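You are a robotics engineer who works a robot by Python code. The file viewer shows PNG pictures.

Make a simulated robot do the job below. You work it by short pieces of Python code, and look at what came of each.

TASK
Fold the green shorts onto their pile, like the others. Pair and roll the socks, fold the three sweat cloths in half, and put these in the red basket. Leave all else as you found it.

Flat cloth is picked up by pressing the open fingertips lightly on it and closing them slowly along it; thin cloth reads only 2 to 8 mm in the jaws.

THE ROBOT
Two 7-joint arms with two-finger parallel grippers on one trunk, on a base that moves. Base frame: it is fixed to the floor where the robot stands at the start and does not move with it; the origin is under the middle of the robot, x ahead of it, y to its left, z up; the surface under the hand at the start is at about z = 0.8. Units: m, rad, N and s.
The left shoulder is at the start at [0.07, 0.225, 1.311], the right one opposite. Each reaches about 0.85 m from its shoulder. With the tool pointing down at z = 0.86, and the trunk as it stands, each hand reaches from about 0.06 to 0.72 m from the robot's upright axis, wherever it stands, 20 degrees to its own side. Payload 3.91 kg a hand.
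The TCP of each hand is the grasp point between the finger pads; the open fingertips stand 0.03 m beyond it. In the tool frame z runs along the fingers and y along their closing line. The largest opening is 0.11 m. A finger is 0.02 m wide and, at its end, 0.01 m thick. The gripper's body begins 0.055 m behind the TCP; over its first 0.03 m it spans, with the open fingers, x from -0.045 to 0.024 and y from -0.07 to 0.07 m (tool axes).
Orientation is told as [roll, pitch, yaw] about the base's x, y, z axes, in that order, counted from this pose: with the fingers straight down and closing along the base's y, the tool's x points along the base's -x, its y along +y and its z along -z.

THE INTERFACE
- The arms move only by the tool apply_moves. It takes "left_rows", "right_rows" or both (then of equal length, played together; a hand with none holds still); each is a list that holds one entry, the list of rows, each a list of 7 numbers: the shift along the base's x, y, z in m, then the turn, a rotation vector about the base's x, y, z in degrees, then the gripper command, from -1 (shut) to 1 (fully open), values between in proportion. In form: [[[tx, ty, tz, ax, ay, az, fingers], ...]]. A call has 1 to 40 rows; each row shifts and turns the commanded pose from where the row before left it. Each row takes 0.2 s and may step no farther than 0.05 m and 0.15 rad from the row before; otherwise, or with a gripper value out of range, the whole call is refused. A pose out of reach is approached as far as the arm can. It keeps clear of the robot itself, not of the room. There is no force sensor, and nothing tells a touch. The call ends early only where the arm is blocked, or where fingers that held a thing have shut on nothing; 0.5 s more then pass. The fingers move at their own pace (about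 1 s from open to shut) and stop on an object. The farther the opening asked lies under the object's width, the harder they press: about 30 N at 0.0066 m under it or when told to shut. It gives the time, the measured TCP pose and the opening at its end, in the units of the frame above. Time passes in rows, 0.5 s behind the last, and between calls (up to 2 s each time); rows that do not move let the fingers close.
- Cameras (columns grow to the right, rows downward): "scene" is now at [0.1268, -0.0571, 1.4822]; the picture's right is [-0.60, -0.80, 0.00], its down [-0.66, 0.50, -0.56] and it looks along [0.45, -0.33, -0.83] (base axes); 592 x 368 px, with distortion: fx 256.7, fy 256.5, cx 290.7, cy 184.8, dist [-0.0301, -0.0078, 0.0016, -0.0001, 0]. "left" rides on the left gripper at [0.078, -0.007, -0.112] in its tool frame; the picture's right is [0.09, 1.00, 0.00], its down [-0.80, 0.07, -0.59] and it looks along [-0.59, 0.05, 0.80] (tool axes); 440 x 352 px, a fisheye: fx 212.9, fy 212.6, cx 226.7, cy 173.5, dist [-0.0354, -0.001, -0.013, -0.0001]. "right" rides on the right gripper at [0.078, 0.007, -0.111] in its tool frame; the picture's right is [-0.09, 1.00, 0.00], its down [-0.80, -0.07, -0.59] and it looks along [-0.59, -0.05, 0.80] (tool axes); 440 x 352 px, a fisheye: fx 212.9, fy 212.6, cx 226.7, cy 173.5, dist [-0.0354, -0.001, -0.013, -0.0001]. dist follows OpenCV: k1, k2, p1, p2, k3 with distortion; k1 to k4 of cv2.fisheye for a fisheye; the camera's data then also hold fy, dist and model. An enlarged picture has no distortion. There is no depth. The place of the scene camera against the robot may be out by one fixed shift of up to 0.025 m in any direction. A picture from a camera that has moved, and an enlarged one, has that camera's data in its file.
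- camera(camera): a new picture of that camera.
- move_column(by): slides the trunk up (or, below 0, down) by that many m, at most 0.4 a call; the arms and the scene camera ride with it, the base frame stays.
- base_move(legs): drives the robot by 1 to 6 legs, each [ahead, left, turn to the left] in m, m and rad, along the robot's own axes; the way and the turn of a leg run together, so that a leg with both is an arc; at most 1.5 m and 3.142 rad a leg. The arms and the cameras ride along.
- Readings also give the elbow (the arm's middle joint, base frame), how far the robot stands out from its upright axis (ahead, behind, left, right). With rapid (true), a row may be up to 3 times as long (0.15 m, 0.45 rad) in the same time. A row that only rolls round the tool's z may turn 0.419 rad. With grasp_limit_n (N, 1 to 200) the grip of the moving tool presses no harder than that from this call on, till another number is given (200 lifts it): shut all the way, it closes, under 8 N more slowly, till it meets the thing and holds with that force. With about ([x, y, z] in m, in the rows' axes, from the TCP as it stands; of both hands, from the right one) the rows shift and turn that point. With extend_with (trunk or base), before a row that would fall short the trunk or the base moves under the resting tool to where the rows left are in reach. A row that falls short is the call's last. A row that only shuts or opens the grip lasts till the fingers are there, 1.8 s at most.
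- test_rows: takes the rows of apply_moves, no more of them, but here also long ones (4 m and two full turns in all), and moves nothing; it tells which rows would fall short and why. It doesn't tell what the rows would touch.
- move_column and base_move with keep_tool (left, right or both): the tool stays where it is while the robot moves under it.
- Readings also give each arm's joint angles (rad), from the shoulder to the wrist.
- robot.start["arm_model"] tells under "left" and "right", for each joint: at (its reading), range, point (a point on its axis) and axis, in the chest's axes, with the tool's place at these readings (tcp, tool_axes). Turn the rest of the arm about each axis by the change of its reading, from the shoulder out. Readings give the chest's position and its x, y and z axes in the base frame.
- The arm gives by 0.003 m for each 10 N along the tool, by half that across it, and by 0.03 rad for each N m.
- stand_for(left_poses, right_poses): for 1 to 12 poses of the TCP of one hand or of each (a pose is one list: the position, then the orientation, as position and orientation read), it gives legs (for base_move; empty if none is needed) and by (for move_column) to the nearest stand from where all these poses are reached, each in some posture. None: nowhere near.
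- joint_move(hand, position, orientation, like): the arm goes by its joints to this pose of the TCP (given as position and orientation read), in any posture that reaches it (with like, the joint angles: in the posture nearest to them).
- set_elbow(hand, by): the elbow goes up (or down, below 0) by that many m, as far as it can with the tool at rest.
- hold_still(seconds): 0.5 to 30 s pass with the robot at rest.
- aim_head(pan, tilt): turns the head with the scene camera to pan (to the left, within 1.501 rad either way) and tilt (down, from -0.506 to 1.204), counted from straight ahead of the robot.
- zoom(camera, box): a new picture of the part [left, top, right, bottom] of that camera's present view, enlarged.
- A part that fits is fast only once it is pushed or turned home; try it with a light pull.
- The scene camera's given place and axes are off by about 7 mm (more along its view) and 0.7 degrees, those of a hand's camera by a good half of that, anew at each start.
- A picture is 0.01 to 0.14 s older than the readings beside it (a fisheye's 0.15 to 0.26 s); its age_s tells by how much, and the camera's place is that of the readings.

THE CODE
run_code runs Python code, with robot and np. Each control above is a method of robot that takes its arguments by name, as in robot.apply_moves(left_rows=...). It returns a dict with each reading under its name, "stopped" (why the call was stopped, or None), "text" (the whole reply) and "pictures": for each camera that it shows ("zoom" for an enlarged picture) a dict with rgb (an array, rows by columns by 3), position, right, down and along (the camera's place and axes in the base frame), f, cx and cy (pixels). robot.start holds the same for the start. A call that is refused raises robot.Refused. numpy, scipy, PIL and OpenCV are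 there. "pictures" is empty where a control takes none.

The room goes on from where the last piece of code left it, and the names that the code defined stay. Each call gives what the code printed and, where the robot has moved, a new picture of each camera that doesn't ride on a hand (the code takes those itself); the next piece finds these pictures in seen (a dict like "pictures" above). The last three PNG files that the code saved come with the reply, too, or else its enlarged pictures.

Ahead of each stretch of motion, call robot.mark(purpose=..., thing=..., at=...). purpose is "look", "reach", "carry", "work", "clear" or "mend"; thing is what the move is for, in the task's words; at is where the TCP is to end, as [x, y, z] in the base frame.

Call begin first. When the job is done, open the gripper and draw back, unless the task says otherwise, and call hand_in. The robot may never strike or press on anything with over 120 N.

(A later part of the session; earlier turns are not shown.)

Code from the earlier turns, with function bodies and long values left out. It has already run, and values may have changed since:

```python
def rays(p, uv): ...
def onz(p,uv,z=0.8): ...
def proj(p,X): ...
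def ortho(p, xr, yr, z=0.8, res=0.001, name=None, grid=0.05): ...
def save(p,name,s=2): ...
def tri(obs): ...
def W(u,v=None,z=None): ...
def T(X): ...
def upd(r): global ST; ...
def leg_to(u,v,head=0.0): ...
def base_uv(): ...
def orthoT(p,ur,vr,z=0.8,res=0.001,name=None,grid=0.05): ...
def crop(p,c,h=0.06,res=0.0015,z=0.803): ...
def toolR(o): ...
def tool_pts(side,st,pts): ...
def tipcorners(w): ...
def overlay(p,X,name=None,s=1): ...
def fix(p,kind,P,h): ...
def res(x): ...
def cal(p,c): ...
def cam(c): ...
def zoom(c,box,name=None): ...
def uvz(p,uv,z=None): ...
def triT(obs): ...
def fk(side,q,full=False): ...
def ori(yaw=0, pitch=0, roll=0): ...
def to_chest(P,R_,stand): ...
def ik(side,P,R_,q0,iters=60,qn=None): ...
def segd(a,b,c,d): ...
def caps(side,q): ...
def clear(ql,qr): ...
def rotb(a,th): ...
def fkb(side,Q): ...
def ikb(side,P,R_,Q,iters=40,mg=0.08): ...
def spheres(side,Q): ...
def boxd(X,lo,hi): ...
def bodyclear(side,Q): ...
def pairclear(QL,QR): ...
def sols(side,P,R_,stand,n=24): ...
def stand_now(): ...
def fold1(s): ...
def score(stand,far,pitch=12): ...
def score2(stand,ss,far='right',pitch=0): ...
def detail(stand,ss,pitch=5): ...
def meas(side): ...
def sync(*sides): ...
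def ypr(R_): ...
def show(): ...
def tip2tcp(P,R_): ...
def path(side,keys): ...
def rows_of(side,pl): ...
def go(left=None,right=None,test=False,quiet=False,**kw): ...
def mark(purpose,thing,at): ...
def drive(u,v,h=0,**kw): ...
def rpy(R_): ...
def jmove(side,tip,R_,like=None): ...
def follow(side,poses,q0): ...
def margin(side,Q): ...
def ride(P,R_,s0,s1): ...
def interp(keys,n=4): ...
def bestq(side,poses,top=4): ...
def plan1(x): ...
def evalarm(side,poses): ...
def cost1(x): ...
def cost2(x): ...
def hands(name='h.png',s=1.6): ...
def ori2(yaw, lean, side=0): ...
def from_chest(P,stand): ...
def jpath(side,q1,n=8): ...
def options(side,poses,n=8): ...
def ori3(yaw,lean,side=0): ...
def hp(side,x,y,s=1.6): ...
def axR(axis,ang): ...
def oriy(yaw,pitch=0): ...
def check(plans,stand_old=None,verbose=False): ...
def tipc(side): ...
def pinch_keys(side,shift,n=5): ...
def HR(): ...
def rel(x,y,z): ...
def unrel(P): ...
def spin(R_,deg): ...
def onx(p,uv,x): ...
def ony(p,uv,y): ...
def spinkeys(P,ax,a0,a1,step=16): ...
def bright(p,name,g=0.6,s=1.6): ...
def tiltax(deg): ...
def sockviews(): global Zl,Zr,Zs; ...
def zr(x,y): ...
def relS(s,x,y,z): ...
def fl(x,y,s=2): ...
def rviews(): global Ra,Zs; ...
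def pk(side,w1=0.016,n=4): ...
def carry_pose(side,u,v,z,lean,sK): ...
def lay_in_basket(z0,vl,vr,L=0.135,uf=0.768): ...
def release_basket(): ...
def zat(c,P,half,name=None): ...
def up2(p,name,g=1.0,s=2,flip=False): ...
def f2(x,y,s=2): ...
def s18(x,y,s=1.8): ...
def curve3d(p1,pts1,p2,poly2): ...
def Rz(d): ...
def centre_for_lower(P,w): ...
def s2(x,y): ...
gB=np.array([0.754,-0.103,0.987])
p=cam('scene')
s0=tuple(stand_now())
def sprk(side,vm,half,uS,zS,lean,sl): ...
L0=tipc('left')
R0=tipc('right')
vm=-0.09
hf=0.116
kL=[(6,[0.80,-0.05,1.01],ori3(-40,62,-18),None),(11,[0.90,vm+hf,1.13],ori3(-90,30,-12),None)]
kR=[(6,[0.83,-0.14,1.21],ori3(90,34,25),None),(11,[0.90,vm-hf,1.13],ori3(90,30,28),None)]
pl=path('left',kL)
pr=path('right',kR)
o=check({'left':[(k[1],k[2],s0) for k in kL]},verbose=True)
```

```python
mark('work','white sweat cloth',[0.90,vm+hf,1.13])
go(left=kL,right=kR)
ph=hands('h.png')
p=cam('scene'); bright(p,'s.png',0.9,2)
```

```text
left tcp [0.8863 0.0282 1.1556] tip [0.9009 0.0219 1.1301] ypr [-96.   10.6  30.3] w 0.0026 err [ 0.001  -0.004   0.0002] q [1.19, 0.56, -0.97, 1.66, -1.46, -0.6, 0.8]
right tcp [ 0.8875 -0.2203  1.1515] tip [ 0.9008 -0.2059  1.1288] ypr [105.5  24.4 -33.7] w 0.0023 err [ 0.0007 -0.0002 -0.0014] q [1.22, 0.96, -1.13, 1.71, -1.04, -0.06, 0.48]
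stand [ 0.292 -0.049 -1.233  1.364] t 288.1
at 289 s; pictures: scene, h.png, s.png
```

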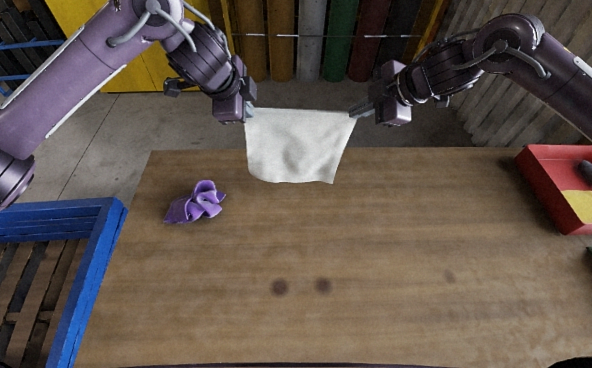

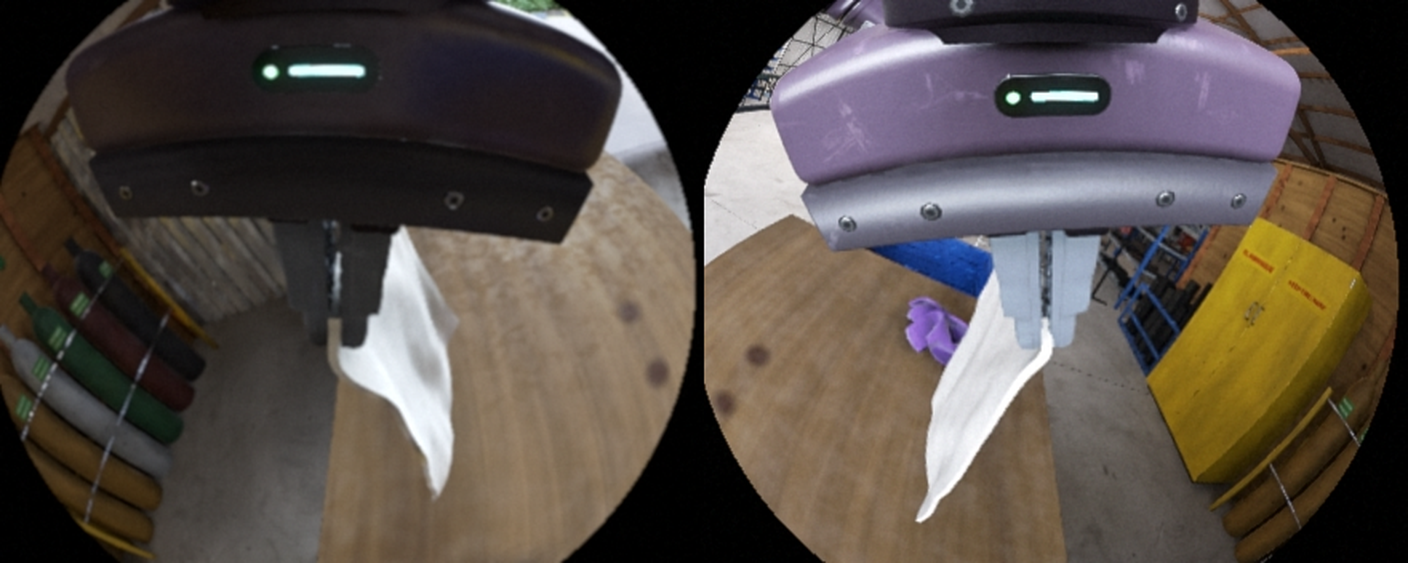

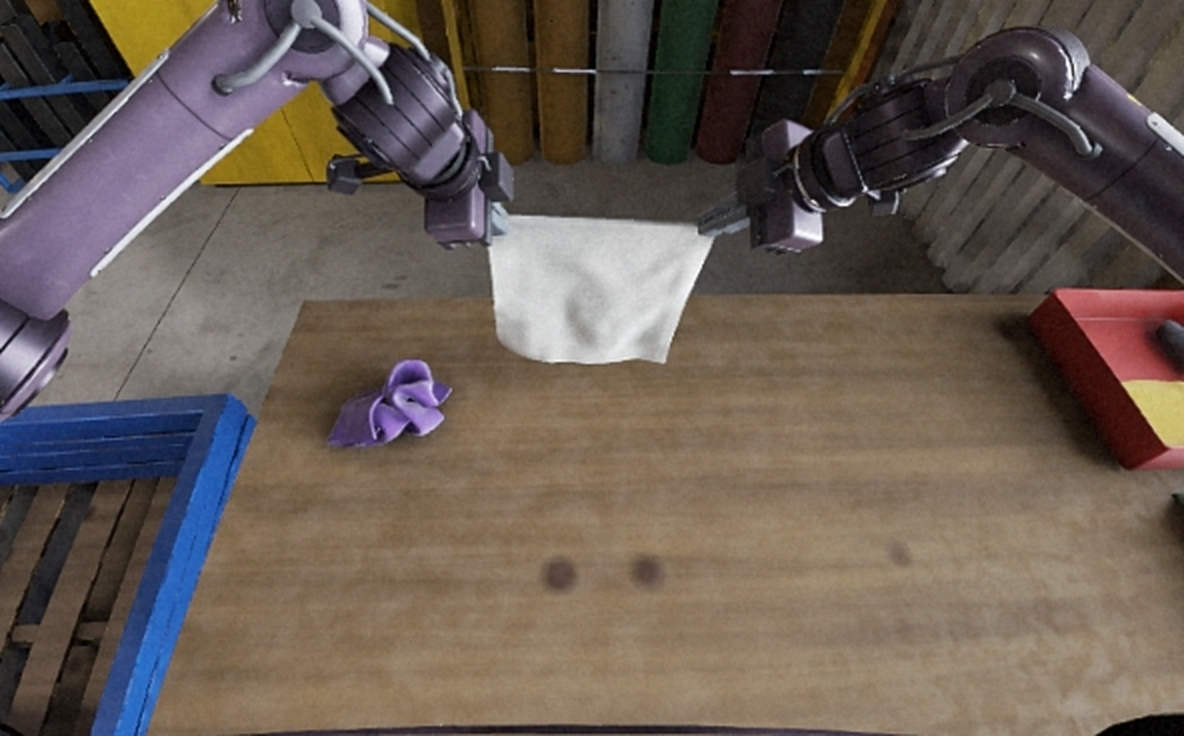

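```python
pz=zoom('scene',[225,90,375,200],'z.png')
print(triT([(ph[1],hp('right',920,522)),(p,(333,181))]))
print(triT([(ph[0],hp('left',437,497)),(p,(249,170))]))
print(triT([(ph[0],hp('left',457,322)),(p,(333,181))]))
```

```text
(array([ 0.9015, -0.2006,  0.8679]), [0.0004, 0.0004])
(array([0.9146, 0.0513, 0.9097]), [0.0013, 0.0013])
(array([ 0.8837, -0.1924,  0.881 ]), [0.0077, 0.0077])
at 291 s; pictures: z.png
```

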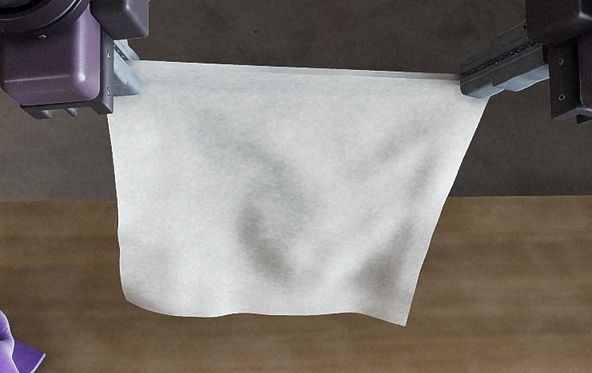

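```python
def lay_flat(u0,vm,hf,L=0.26,sl=(-10,20),test=False):
    prof=[(2,u0-0.012,0.80+L+0.012,31),(3,u0-0.06,0.80+L-0.055,33),(3,u0-0.14,0.80+L-0.13,36),(3,u0-0.22,0.862,40),(4,u0-L-0.035,0.812,42)]
    return go(left=[(n,[u,vm+hf,z],ori3(-90,l,sl[0]),None) for n,u,z,l in prof],right=[(n,[u,vm-hf,z],ori3(90,l,sl[1]+(4 if i==0 else 0)),None) for i,(n,u,z,l) in enumerate(prof)],test=test)
lay_flat(0.90,vm,0.114,test=True)
mark('work','white sweat cloth',[0.605,vm+0.114,0.812])
lay_flat(0.90,vm,0.114)
ph=hands('h.png')
p=cam('scene'); bright(p,'s.png',0.9,2)
```

```text
left_rows 15 max step 0.039 m 0.023 rad
right_rows 15 max step 0.039 m 0.036 rad
every row is in reach
left tcp [0.5869 0.0271 0.8349] tip [0.6066 0.0216 0.813 ] ypr [-97.4   7.5  42.6] w 0.0026 err [ 0.0017 -0.0021  0.0009] q [0.63, 0.62, -2.22, 1.83, 1.03, -0.93, -0.43]
right tcp [ 0.5861 -0.2154  0.8347] tip [ 0.605  -0.2049  0.8139] ypr [103.9  15.2 -44.2] w 0.0023 err [-0.     -0.0011  0.0018] q [0.29, 1.06, -1.73, 1.9, 0.62, -0.37, -0.41]
stand [ 0.292 -0.049 -1.233  1.364] t 295.7
at 296 s; pictures: scene, h.png, s.png
```

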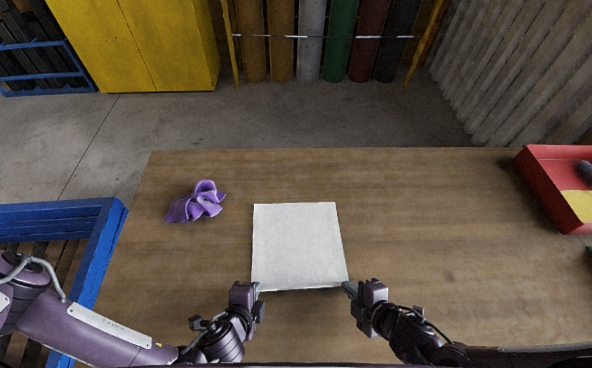

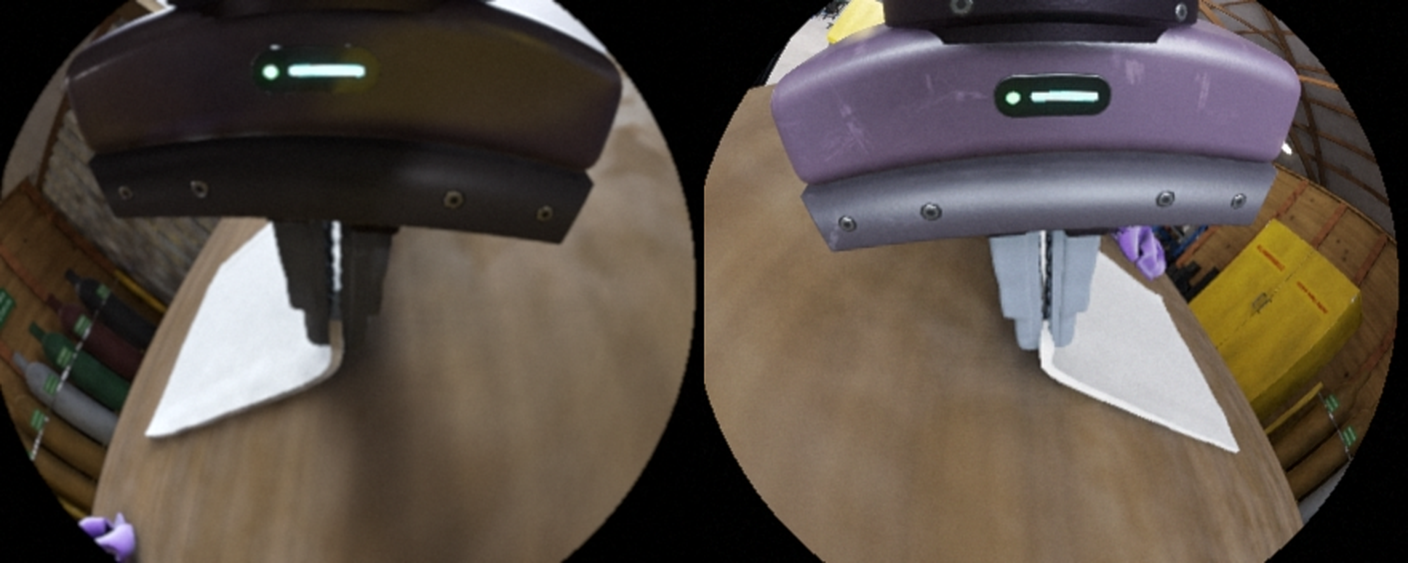

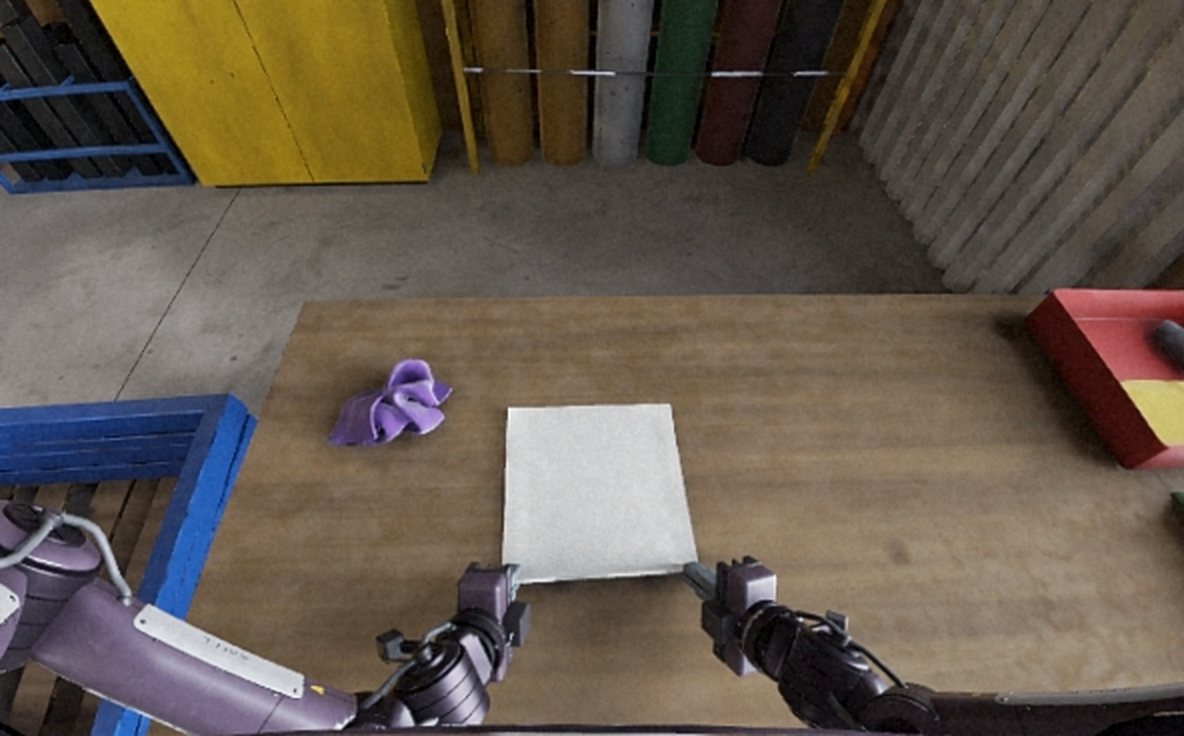

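```python
fl=uvz(p,(254,204),0.803); fr=uvz(p,(335,202),0.803); print(fl,fr,np.linalg.norm(fl-fr))
um=(fl[0]+fr[0])/2-0.135+0.008
def rel_and_pre(um,vl,vr,sl=(-10,20),test=False):
    ks={}
    for s,yaw,s1,s2,v,dv in(('left',-90,sl[0],-12,vl,0.004),('right',90,sl[1],12,vr,-0.008)):
        q=tipc(s)
        ks[s]=[(1,q+[-0.002,0,0.004],None,0.02),(1,q+[-0.004,0,0.005],None,None),(2,q+[-0.035,dv,0.016],None,None),(3,q+[-0.02,dv,0.065],ori3(yaw,30,s1),0.03),(6,[um,v,0.86],ori3(yaw,0,s2),0.046)]
    return go(test=test,**ks)
rel_and_pre(um,fl[1]-0.03,fr[1]+0.025,test=True)
mark('clear','white sweat cloth',[um,fl[1]-0.03,0.86])
rel_and_pre(um,fl[1]-0.03,fr[1]+0.025)
ph=hands('h.png')
p=cam('scene'); bright(p,'s.png',0.9,2)
pz=zoom('scene',[215,185,395,320],'z.png')
```

```text
[[0.8602 0.0455 0.803 ]] [[ 0.8642 -0.213   0.803 ]] 0.2585466654657985
Traceback (most recent call last):
  File "code112", line 9, in <module>
    rel_and_pre(um,fl[1]-0.03,fr[1]+0.025,test=True)
                   ~~^^^
IndexError: index 1 is out of bounds for axis 0 with size 1
at 296 s; pictures: none, as the robot has not moved
```

```python
fl=fl[0]; fr=fr[0]
um=(fl[0]+fr[0])/2-0.135+0.008
rel_and_pre(um,fl[1]-0.03,fr[1]+0.025,test=True)
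mark('clear','white sweat cloth',[um,fl[1]-0.03,0.86])
rel_and_pre(um,fl[1]-0.03,fr[1]+0.025)
ph=hands('h.png')
p=cam('scene'); bright(p,'s.png',0.9,2)
pz=zoom('scene',[215,185,395,320],'z.png')
```

```text
left_rows 13 max step 0.040 m 0.087 rad
right_rows 13 max step 0.040 m 0.090 rad
every row is in reach
left tcp [0.7358 0.0211 0.8893] tip [0.7357 0.0148 0.86  ] ypr [-90.   12.1  -0.1] w 0.0459 err [ 0.0006 -0.0007 -0.    ] q [0.53, 0.4, -0.77, 1.44, -1.44, -0.77, 0.54]
right tcp [ 0.7363 -0.1953  0.888 ] tip [ 0.7364 -0.189   0.8587] ypr [89.9 12.1 -0.2] w 0.0465 err [ 0.0011 -0.0011 -0.0013] q [0.93, 0.72, -1.4, 1.56, -1.13, -0.3, 0.65]
stand [ 0.292 -0.049 -1.233  1.364] t 300.4
at 300 s; pictures: scene, h.png, s.png, z.png
```

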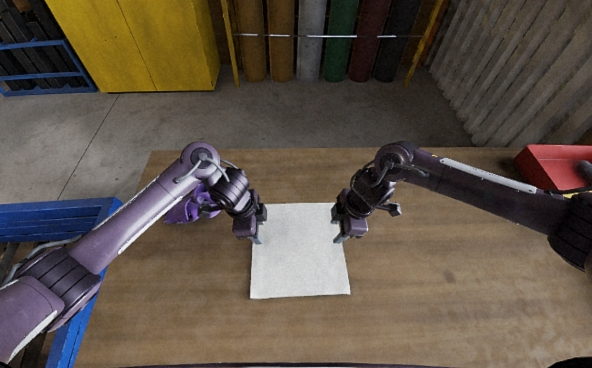

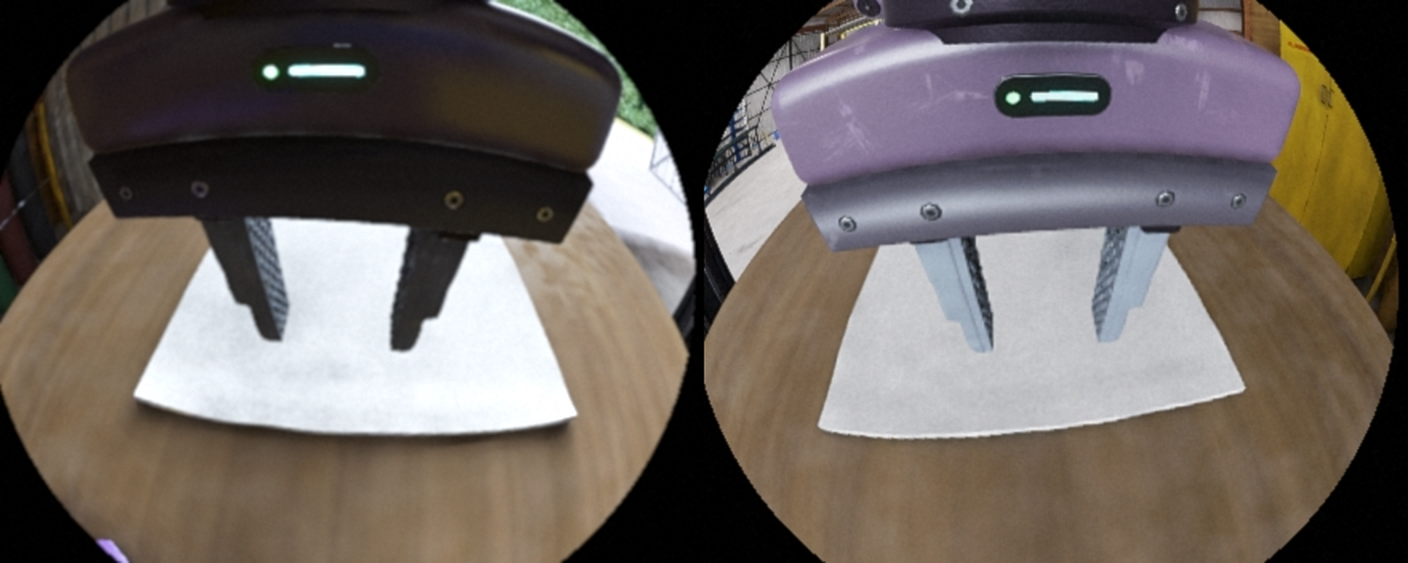

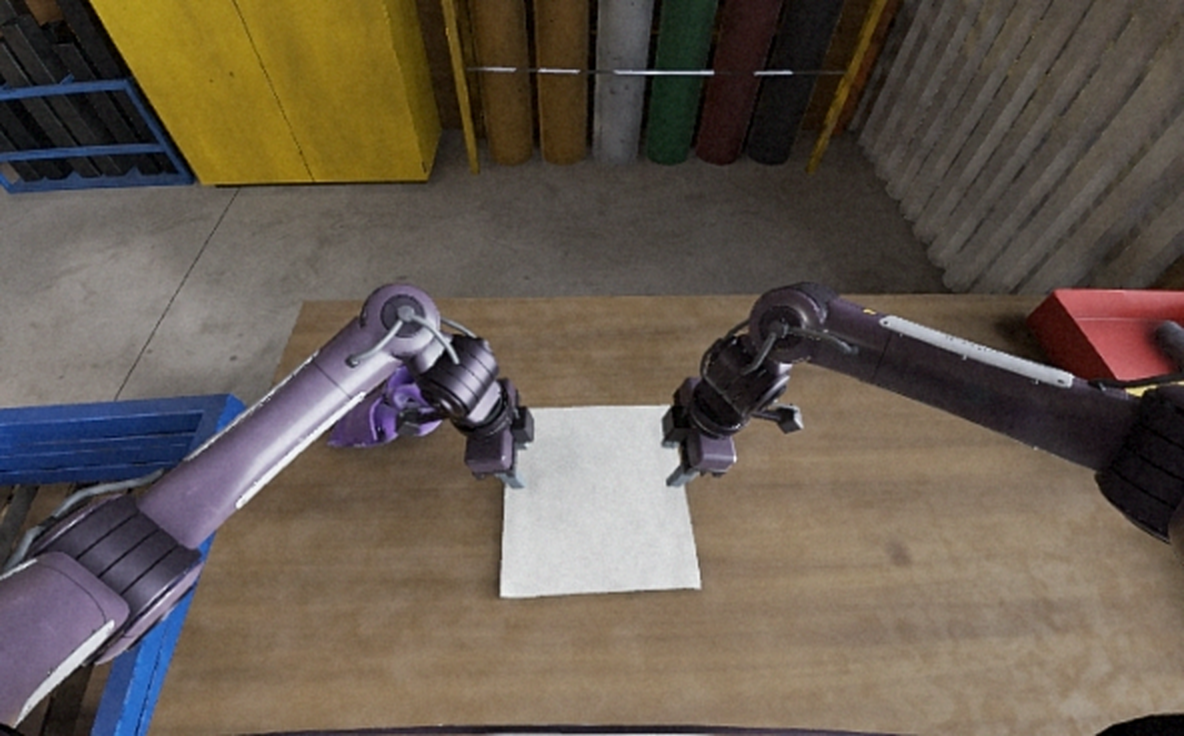

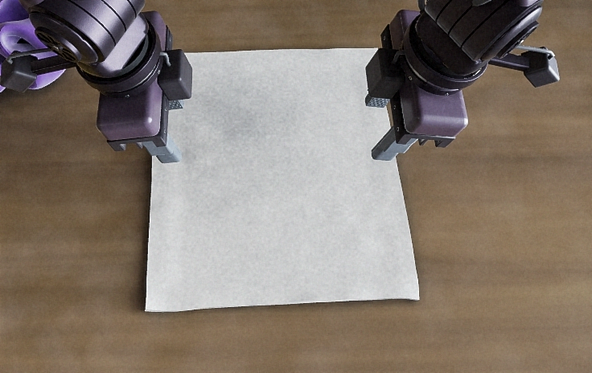

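```python
for nm,pp,uv in (('L far',ph[0],hp('left',134,396)),('L near',ph[0],hp('left',577,414)),('R near',ph[1],hp('right',819,428)),('R far',ph[1],hp('right',1245,389))):
    print(nm,uvz(pp,uv,0.803),uvz(pp,uv,0.806))
print(uvz(pz,(146,311),0.803),uvz(pz,(419,299),0.803))
print(triT([(ph[0],hp('left',577,414)),(pz,(146,311))]),triT([(ph[1],hp('right',819,428)),(pz,(419,299))]))
```

```text
L far [[0.8618 0.0398 0.803 ]] [[0.8594 0.0411 0.806 ]]
L near [[0.5755 0.0309 0.803 ]] [[0.5782 0.0324 0.806 ]]
R near [[ 0.5885 -0.2178  0.803 ]] [[ 0.5909 -0.2191  0.806 ]]
R far [[ 0.8645 -0.2123  0.803 ]] [[ 0.8621 -0.2137  0.806 ]]
[[0.581  0.0378 0.803 ]] [[ 0.5866 -0.2182  0.803 ]]
(array([0.5805, 0.0355, 0.8095]), [0.0017, 0.0017]) (array([ 0.5872, -0.2179,  0.8019]), [0.0007, 0.0007])
at 300 s; pictures: none, as the robot has not moved
```

```python
gl=np.array([0.725,0.012,0.8015]); gr=np.array([0.7305,-0.188,0.8015])
mark('reach','white sweat cloth',gl)
go(left=[(3,gl+[0,0,0.008],None,None),(2,gl,None,None)],right=[(3,gr+[0,0,0.009],None,None),(2,gr+[0,0,0.0008],None,None)])
mark('work','white sweat cloth',gl)
go(left=pk('left'),right=pk('right'))
ph=hands('h.png')
pz=zoom('scene',[215,185,395,320],'z.png')
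```

```text
left tcp [0.7259 0.0174 0.8341] tip [0.7258 0.0112 0.8047] ypr [-90.1  11.9  -0.1] w 0.0459 err [ 0.0009 -0.0008  0.0033] q [0.51, 0.41, -0.9, 1.34, -1.2, -0.72, 0.39]
right tcp [ 0.732  -0.1948  0.8345] tip [ 0.7321 -0.1885  0.8052] ypr [89.9 12.1 -0.3] w 0.0465 err [ 0.0015 -0.0005  0.0029] q [0.86, 0.66, -1.44, 1.42, -1.0, -0.31, 0.54]
stand [ 0.292 -0.049 -1.233  1.364] t 301.9
left tcp [0.7262 0.0165 0.8346] tip [0.7262 0.0102 0.8053] ypr [-90.4  12.1   0.2] w 0.0066 err [ 0.0012 -0.0018  0.0038] q [0.51, 0.41, -0.9, 1.35, -1.2, -0.72, 0.39]
right tcp [ 0.7332 -0.1933  0.8354] tip [ 0.7334 -0.1869  0.8061] ypr [89.9 12.3 -0.3] w 0.0066 err [0.0027 0.001  0.0038] q [0.86, 0.66, -1.44, 1.41, -1.01, -0.3, 0.55]
stand [ 0.292 -0.049 -1.233  1.364] t 309.2
at 309 s; pictures: scene, h.png, z.png
```

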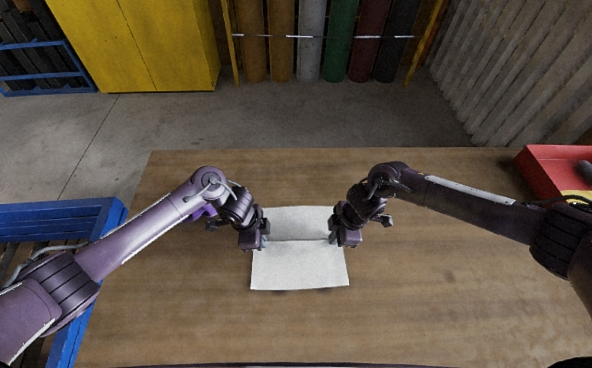

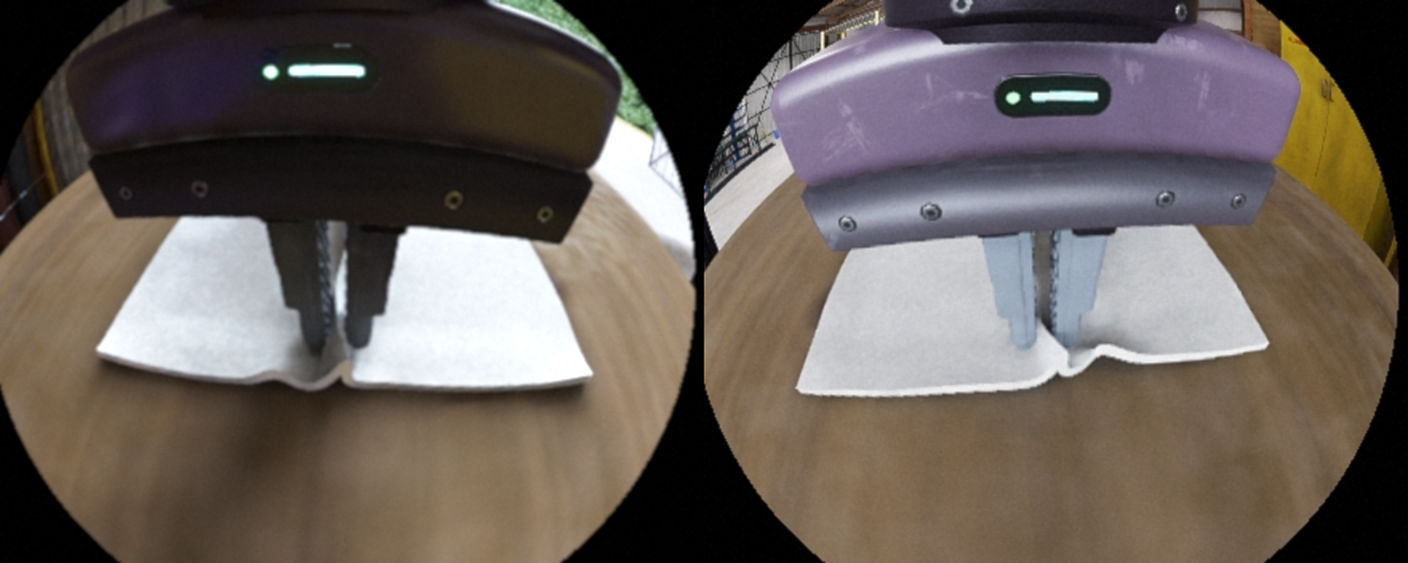

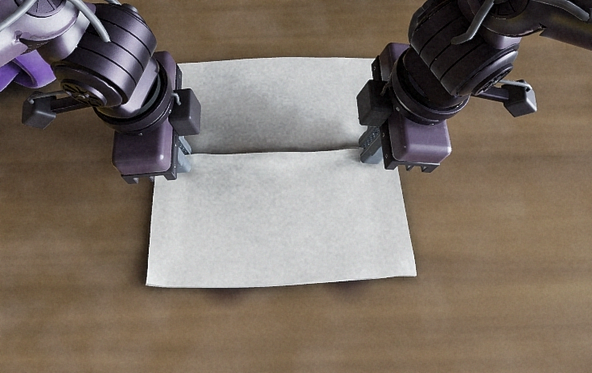

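```python
sK=(0.26,-0.95,-12,1.365)
cl=carry_pose('left',0.86,-0.962,1.035,15,sK); cr=carry_pose('right',0.86,-1.162,1.035,15,sK)
print(cl[0],cr[0])
kL=[(4,tipc('left')+[0,0,0.125],None,None),(5,cl[0],cl[1],None)]
kR=[(4,tipc('right')+[0,0,0.125],None,None),(5,cr[0],cr[1],None)]
go(left=kL,right=kR,test=True)
mark('carry','white sweat cloth',cl[0])
go(left=kL,right=kR)
ph=hands('h.png')
p=cam('scene'); bright(p,'s.png',0.9,2)
```

```text
[0.8837 0.0509 1.035 ] [ 0.9211 -0.1456  1.035 ]
left_rows 9 max step 0.051 m 0.064 rad
right_rows 9 max step 0.060 m 0.064 rad
every row is in reach
left_rows 9 max step 0.051 m 0.064 rad
right_rows 9 max step 0.060 m 0.064 rad
Traceback (most recent call last):
  File "code116", line 8, in <module>
    go(left=kL,right=kR)
    ~~^^^^^^^^^^^^^^^^^^
  File "code20", line 41, in go
    r=upd(robot.apply_moves(**rw,**kw))
          ~~~~~~~~~~~~~~~~~^^^^^^^^^^^
Refused: row 8 steps farther than a row can; nothing moved
at 309 s; pictures: scene
```

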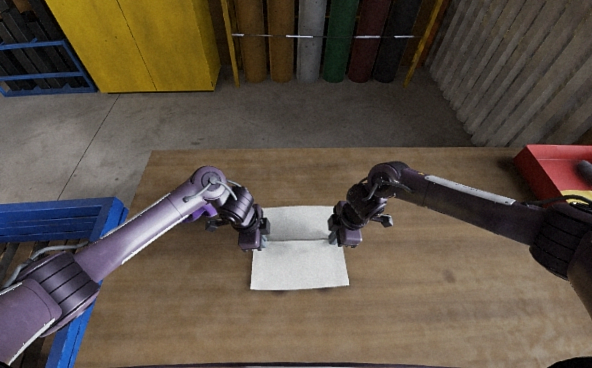

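```python
kL=[(4,tipc('left')+[0,0,0.125],None,None),(7,cl[0],cl[1],None)]
kR=[(4,tipc('right')+[0,0,0.125],None,None),(7,cr[0],cr[1],None)]
mark('carry','white sweat cloth',cl[0])
go(left=kL,right=kR)
ph=hands('h.png')
p=cam('scene'); bright(p,'s.png',0.9,2)
```

```text
left tcp [0.876  0.0546 1.0622] tip [0.8846 0.0498 1.0338] ypr [-82.5  11.7  15.2] w 0.005 err [ 0.0009 -0.001  -0.0011] q [1.43, 0.61, -1.52, 1.53, -1.22, -0.26, 1.04]
right tcp [ 0.9165 -0.1538  1.0621] tip [ 0.9229 -0.1463  1.0338] ypr [103.7  11.6 -15.4] w 0.005 err [ 0.0018 -0.0007 -0.0012] q [1.39, 0.48, -1.43, 1.21, -1.23, -0.11, 0.45]
stand [ 0.292 -0.049 -1.233  1.364] t 312.6
at 314 s; pictures: scene, h.png, s.png
```

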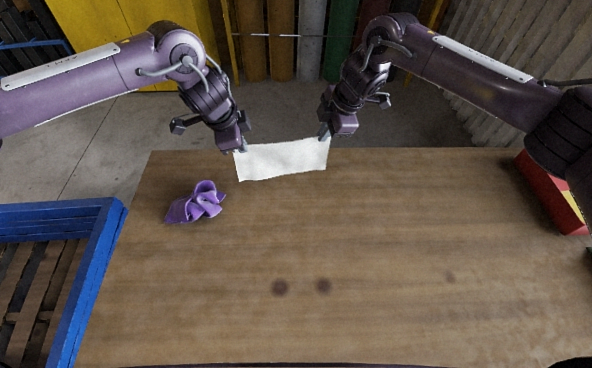

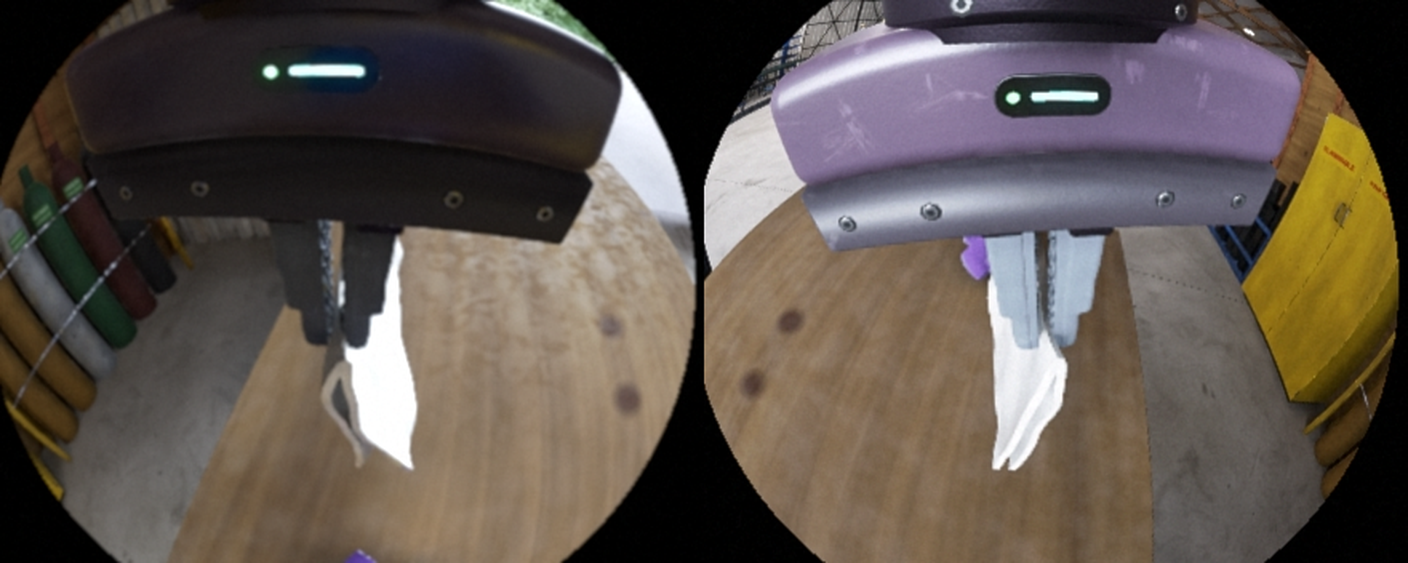

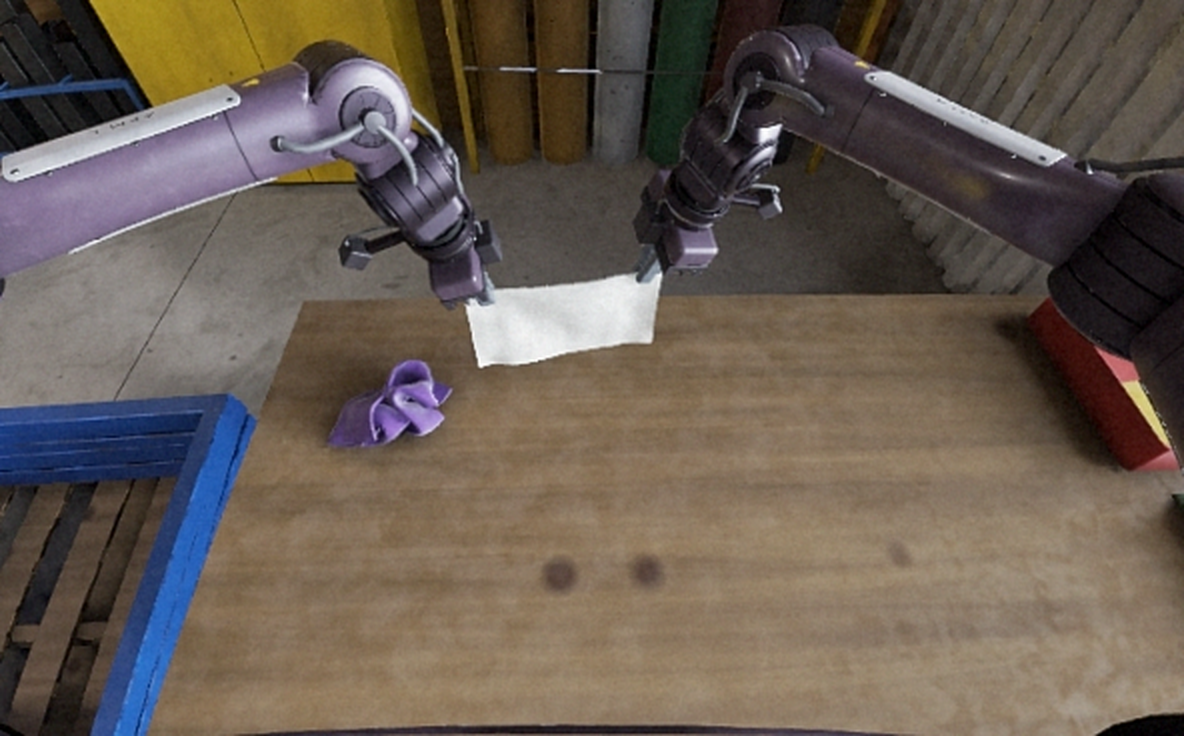

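```python
pPur1=zoom('scene',[150,165,245,235],'pur1.png')
mark('carry','white sweat cloth',[0.86,-0.962,1.035])
drive(0.26,-0.945,-12)
ph=hands('h.png')
p=cam('scene'); bright(p,'s.png',0.9,2)
```

```text
left tcp [ 0.8559 -0.9493  1.0623] tip [ 0.8634 -0.9555  1.0339] ypr [-93.1  11.4  15.2] w 0.005 err [0. 0. 0.] q [1.43, 0.6, -1.52, 1.53, -1.22, -0.26, 1.04]
right tcp [ 0.8572 -1.1609  1.0615] tip [ 0.8649 -1.1547  1.0332] ypr [ 93.1  11.5 -15.5] w 0.005 err [0. 0. 0.] q [1.39, 0.47, -1.43, 1.21, -1.23, -0.11, 0.44]
stand [  0.268  -0.943 -11.66    1.364] t 321.2
at 322 s; pictures: scene, pur1.png, h.png, s.png
```

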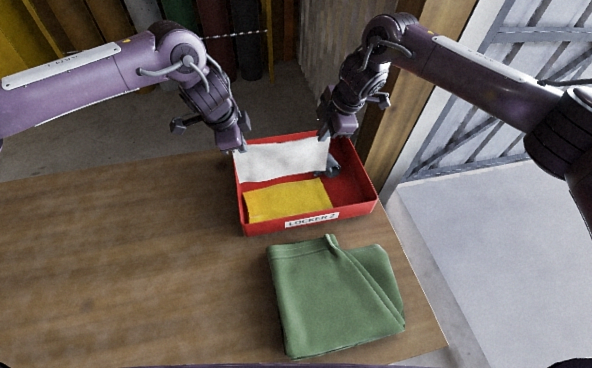

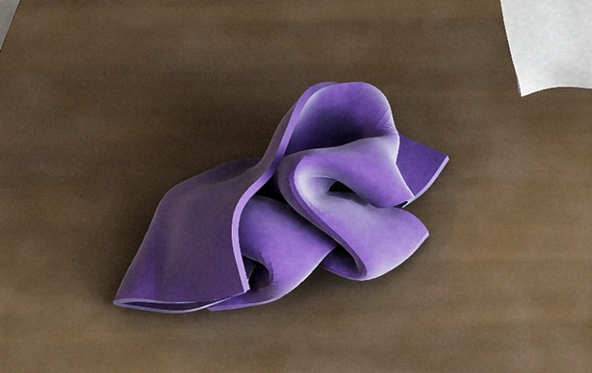

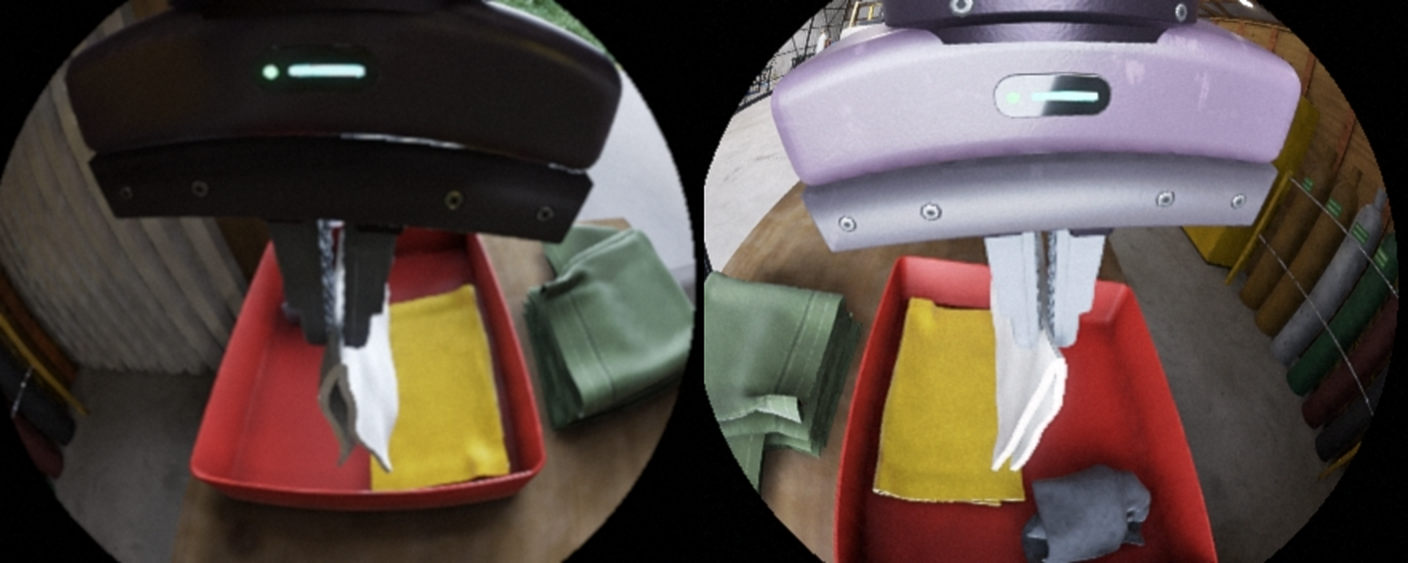

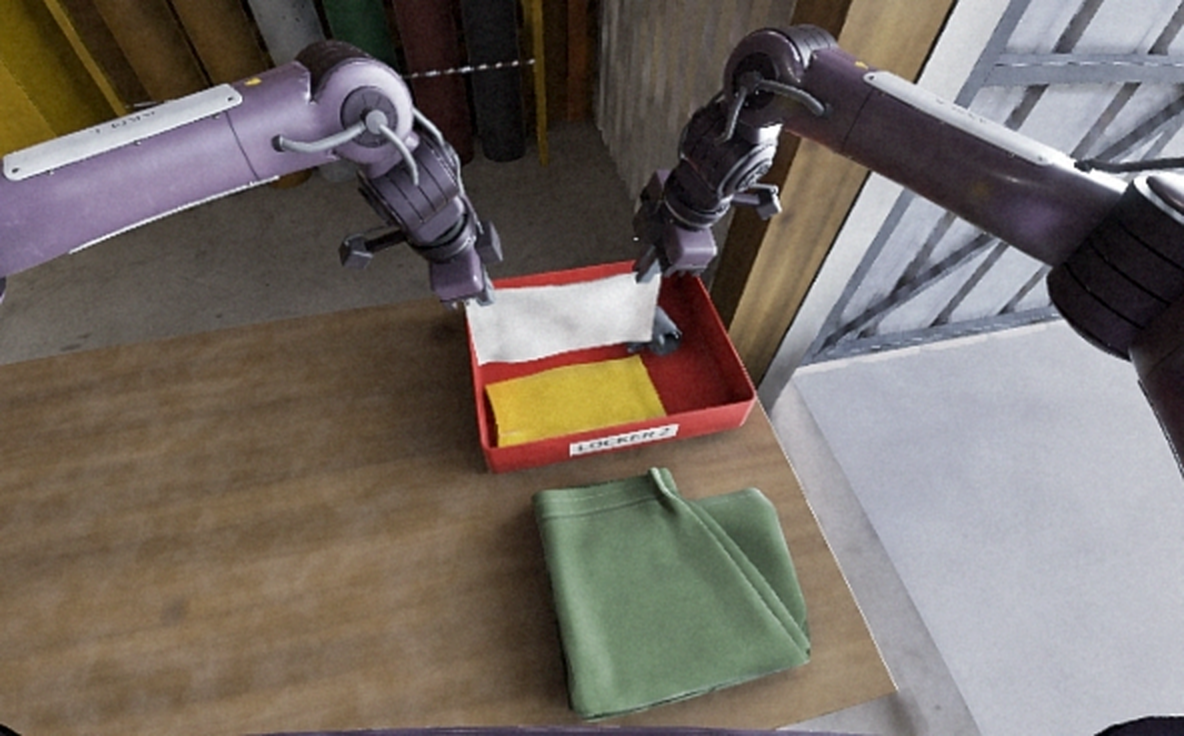

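```python
pz=zoom('scene',[215,115,395,245],'z.png')
orthoT(pz,(0.68,1.1),(-1.36,-0.86),0.812,0.0007,'o1.png')
print('rim near L',uvz(p,(484/2,447/2),0.875),'rim near R',uvz(p,(754/2,397/2),0.875))
print('bottom L',triT([(ph[0],hp('left',390,470)),(p,(480/2,364/2))]),'bottom R',triT([(ph[1],hp('right',994,468)),(p,(652/2,341/2))]))
print('yellow farL',triT([(ph[0],hp('left',373,491)),(p,(486/2,386/2))]),'nearL',triT([(ph[0],hp('left',510,473)),(ph[1],hp('right',910,298))]))
print('sock',uvz(ph[1],hp('right',1025,548),0.83),uvz(ph[1],hp('right',1033,481),0.84))
```

```text
rim near L [[ 0.7407 -0.9178  0.875 ]] rim near R [[ 0.7432 -1.3096  0.875 ]]
bottom L (array([ 0.8545, -0.9291,  0.9103]), [0.0011, 0.0011]) bottom R (array([ 0.8563, -1.1829,  0.8996]), [0.0023, 0.0023])
yellow farL (array([ 0.8784, -0.931 ,  0.8226]), [0.0048, 0.0048]) nearL (array([ 0.752 , -0.9387,  0.8239]), [0.0009, 0.0009])
sock [[ 0.8905 -1.2418  0.83  ]] [[ 0.9009 -1.1747  0.84  ]]
at 323 s; pictures: z.png, o1.png
```

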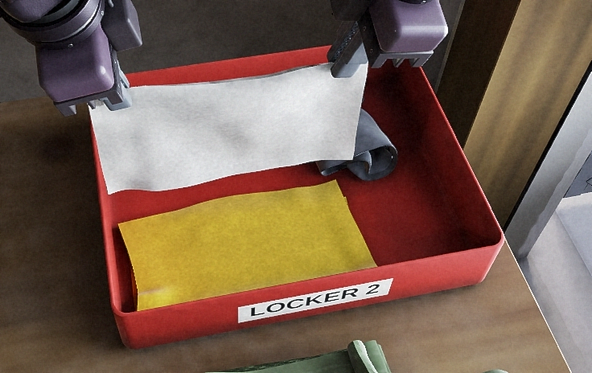

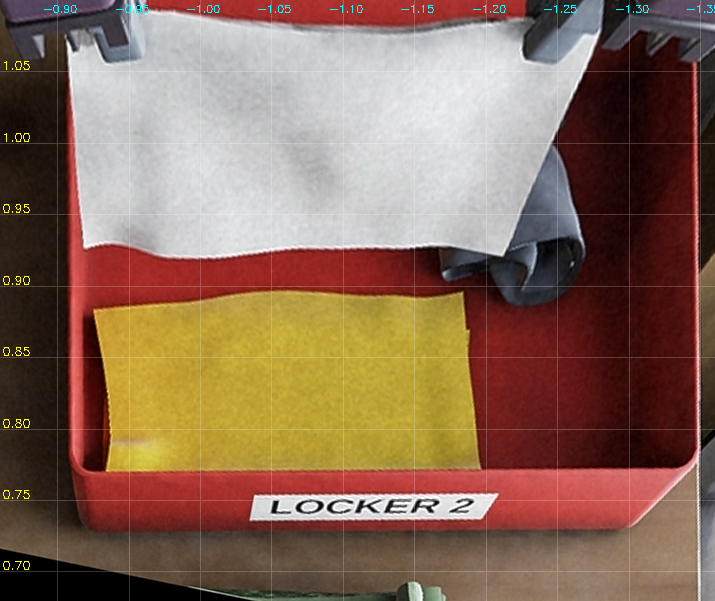

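```python
mark('carry','white sweat cloth',[0.771,-0.966,0.831])
lay_in_basket(0.814,-0.966,-1.166,L=0.132,uf=0.768)
ph=hands('h.png')
pz=zoom('scene',[215,115,395,245],'z.png')
```

```text
left tcp [ 0.7672 -0.9604  0.8621] tip [ 0.7704 -0.9665  0.8329] ypr [-91.2  11.7   6.3] w 0.005 err [-0.0007 -0.0006  0.0019] q [1.08, 0.5, -1.66, 1.38, -0.9, -0.33, 0.93]
right tcp [ 0.7637 -1.1732  0.8616] tip [ 0.7668 -1.1669  0.8324] ypr [91.4 12.1 -6.3] w 0.005 err [-0.0013 -0.001   0.0014] q [1.07, 0.5, -1.57, 1.14, -0.98, -0.14, 0.33]
stand [  0.268  -0.943 -11.66    1.364] t 327.1
at 327 s; pictures: scene, h.png, z.png
```

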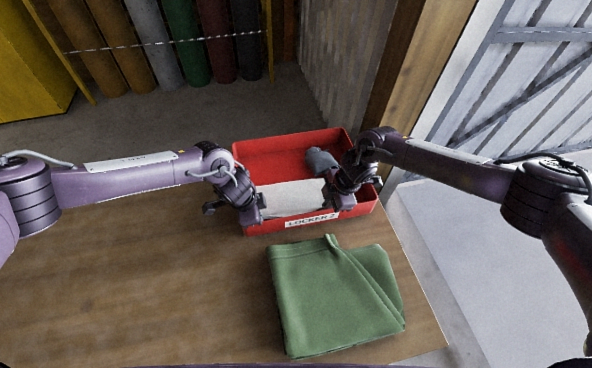

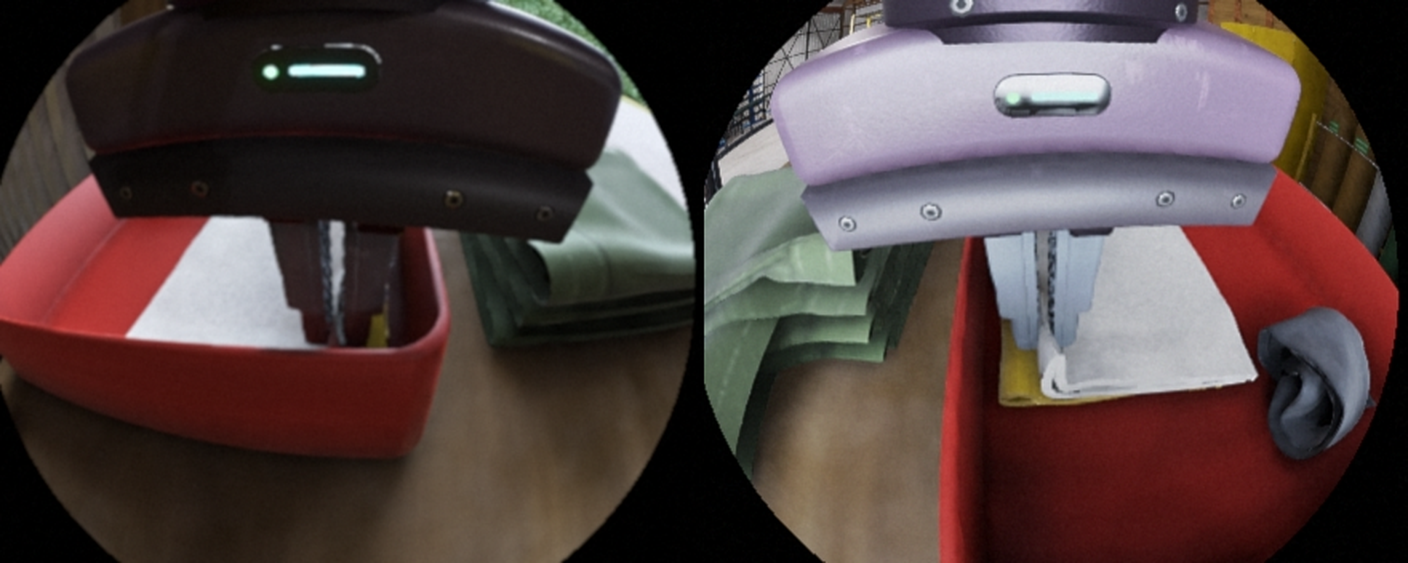

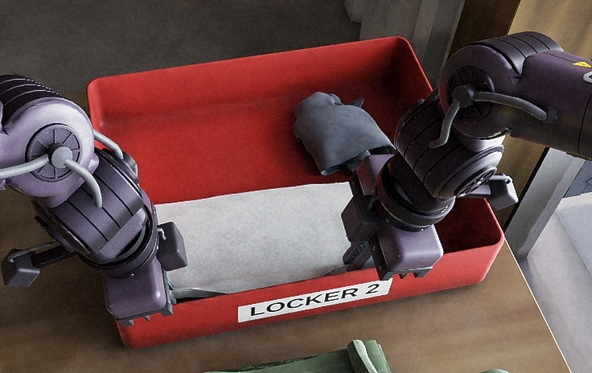

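```python
mark('clear','white sweat cloth',tipc('left')+[0,0.05,0.15])
release_basket()
ph=hands('h.png')
pz=zoom('scene',[215,115,395,245],'z.png')
```

```text
left tcp [ 0.7617 -0.9074  1.0101] tip [ 0.7691 -0.9166  0.9825] ypr [-94.9  17.3  15.8] w 0.0449 err [-0.0019 -0.0007  0.0015] q [1.22, 0.91, -1.52, 1.93, -1.01, -0.38, 1.02]
right tcp [ 0.7586 -1.206   1.0101] tip [ 0.7659 -1.1968  0.9825] ypr [ 94.8  17.1 -15.7] w 0.0452 err [-0.002  -0.0007  0.0015] q [1.18, 0.84, -1.38, 1.6, -1.1, -0.1, 0.41]
stand [  0.268  -0.943 -11.66    1.364] t 330.6
at 331 s; pictures: scene, h.png, z.png
```

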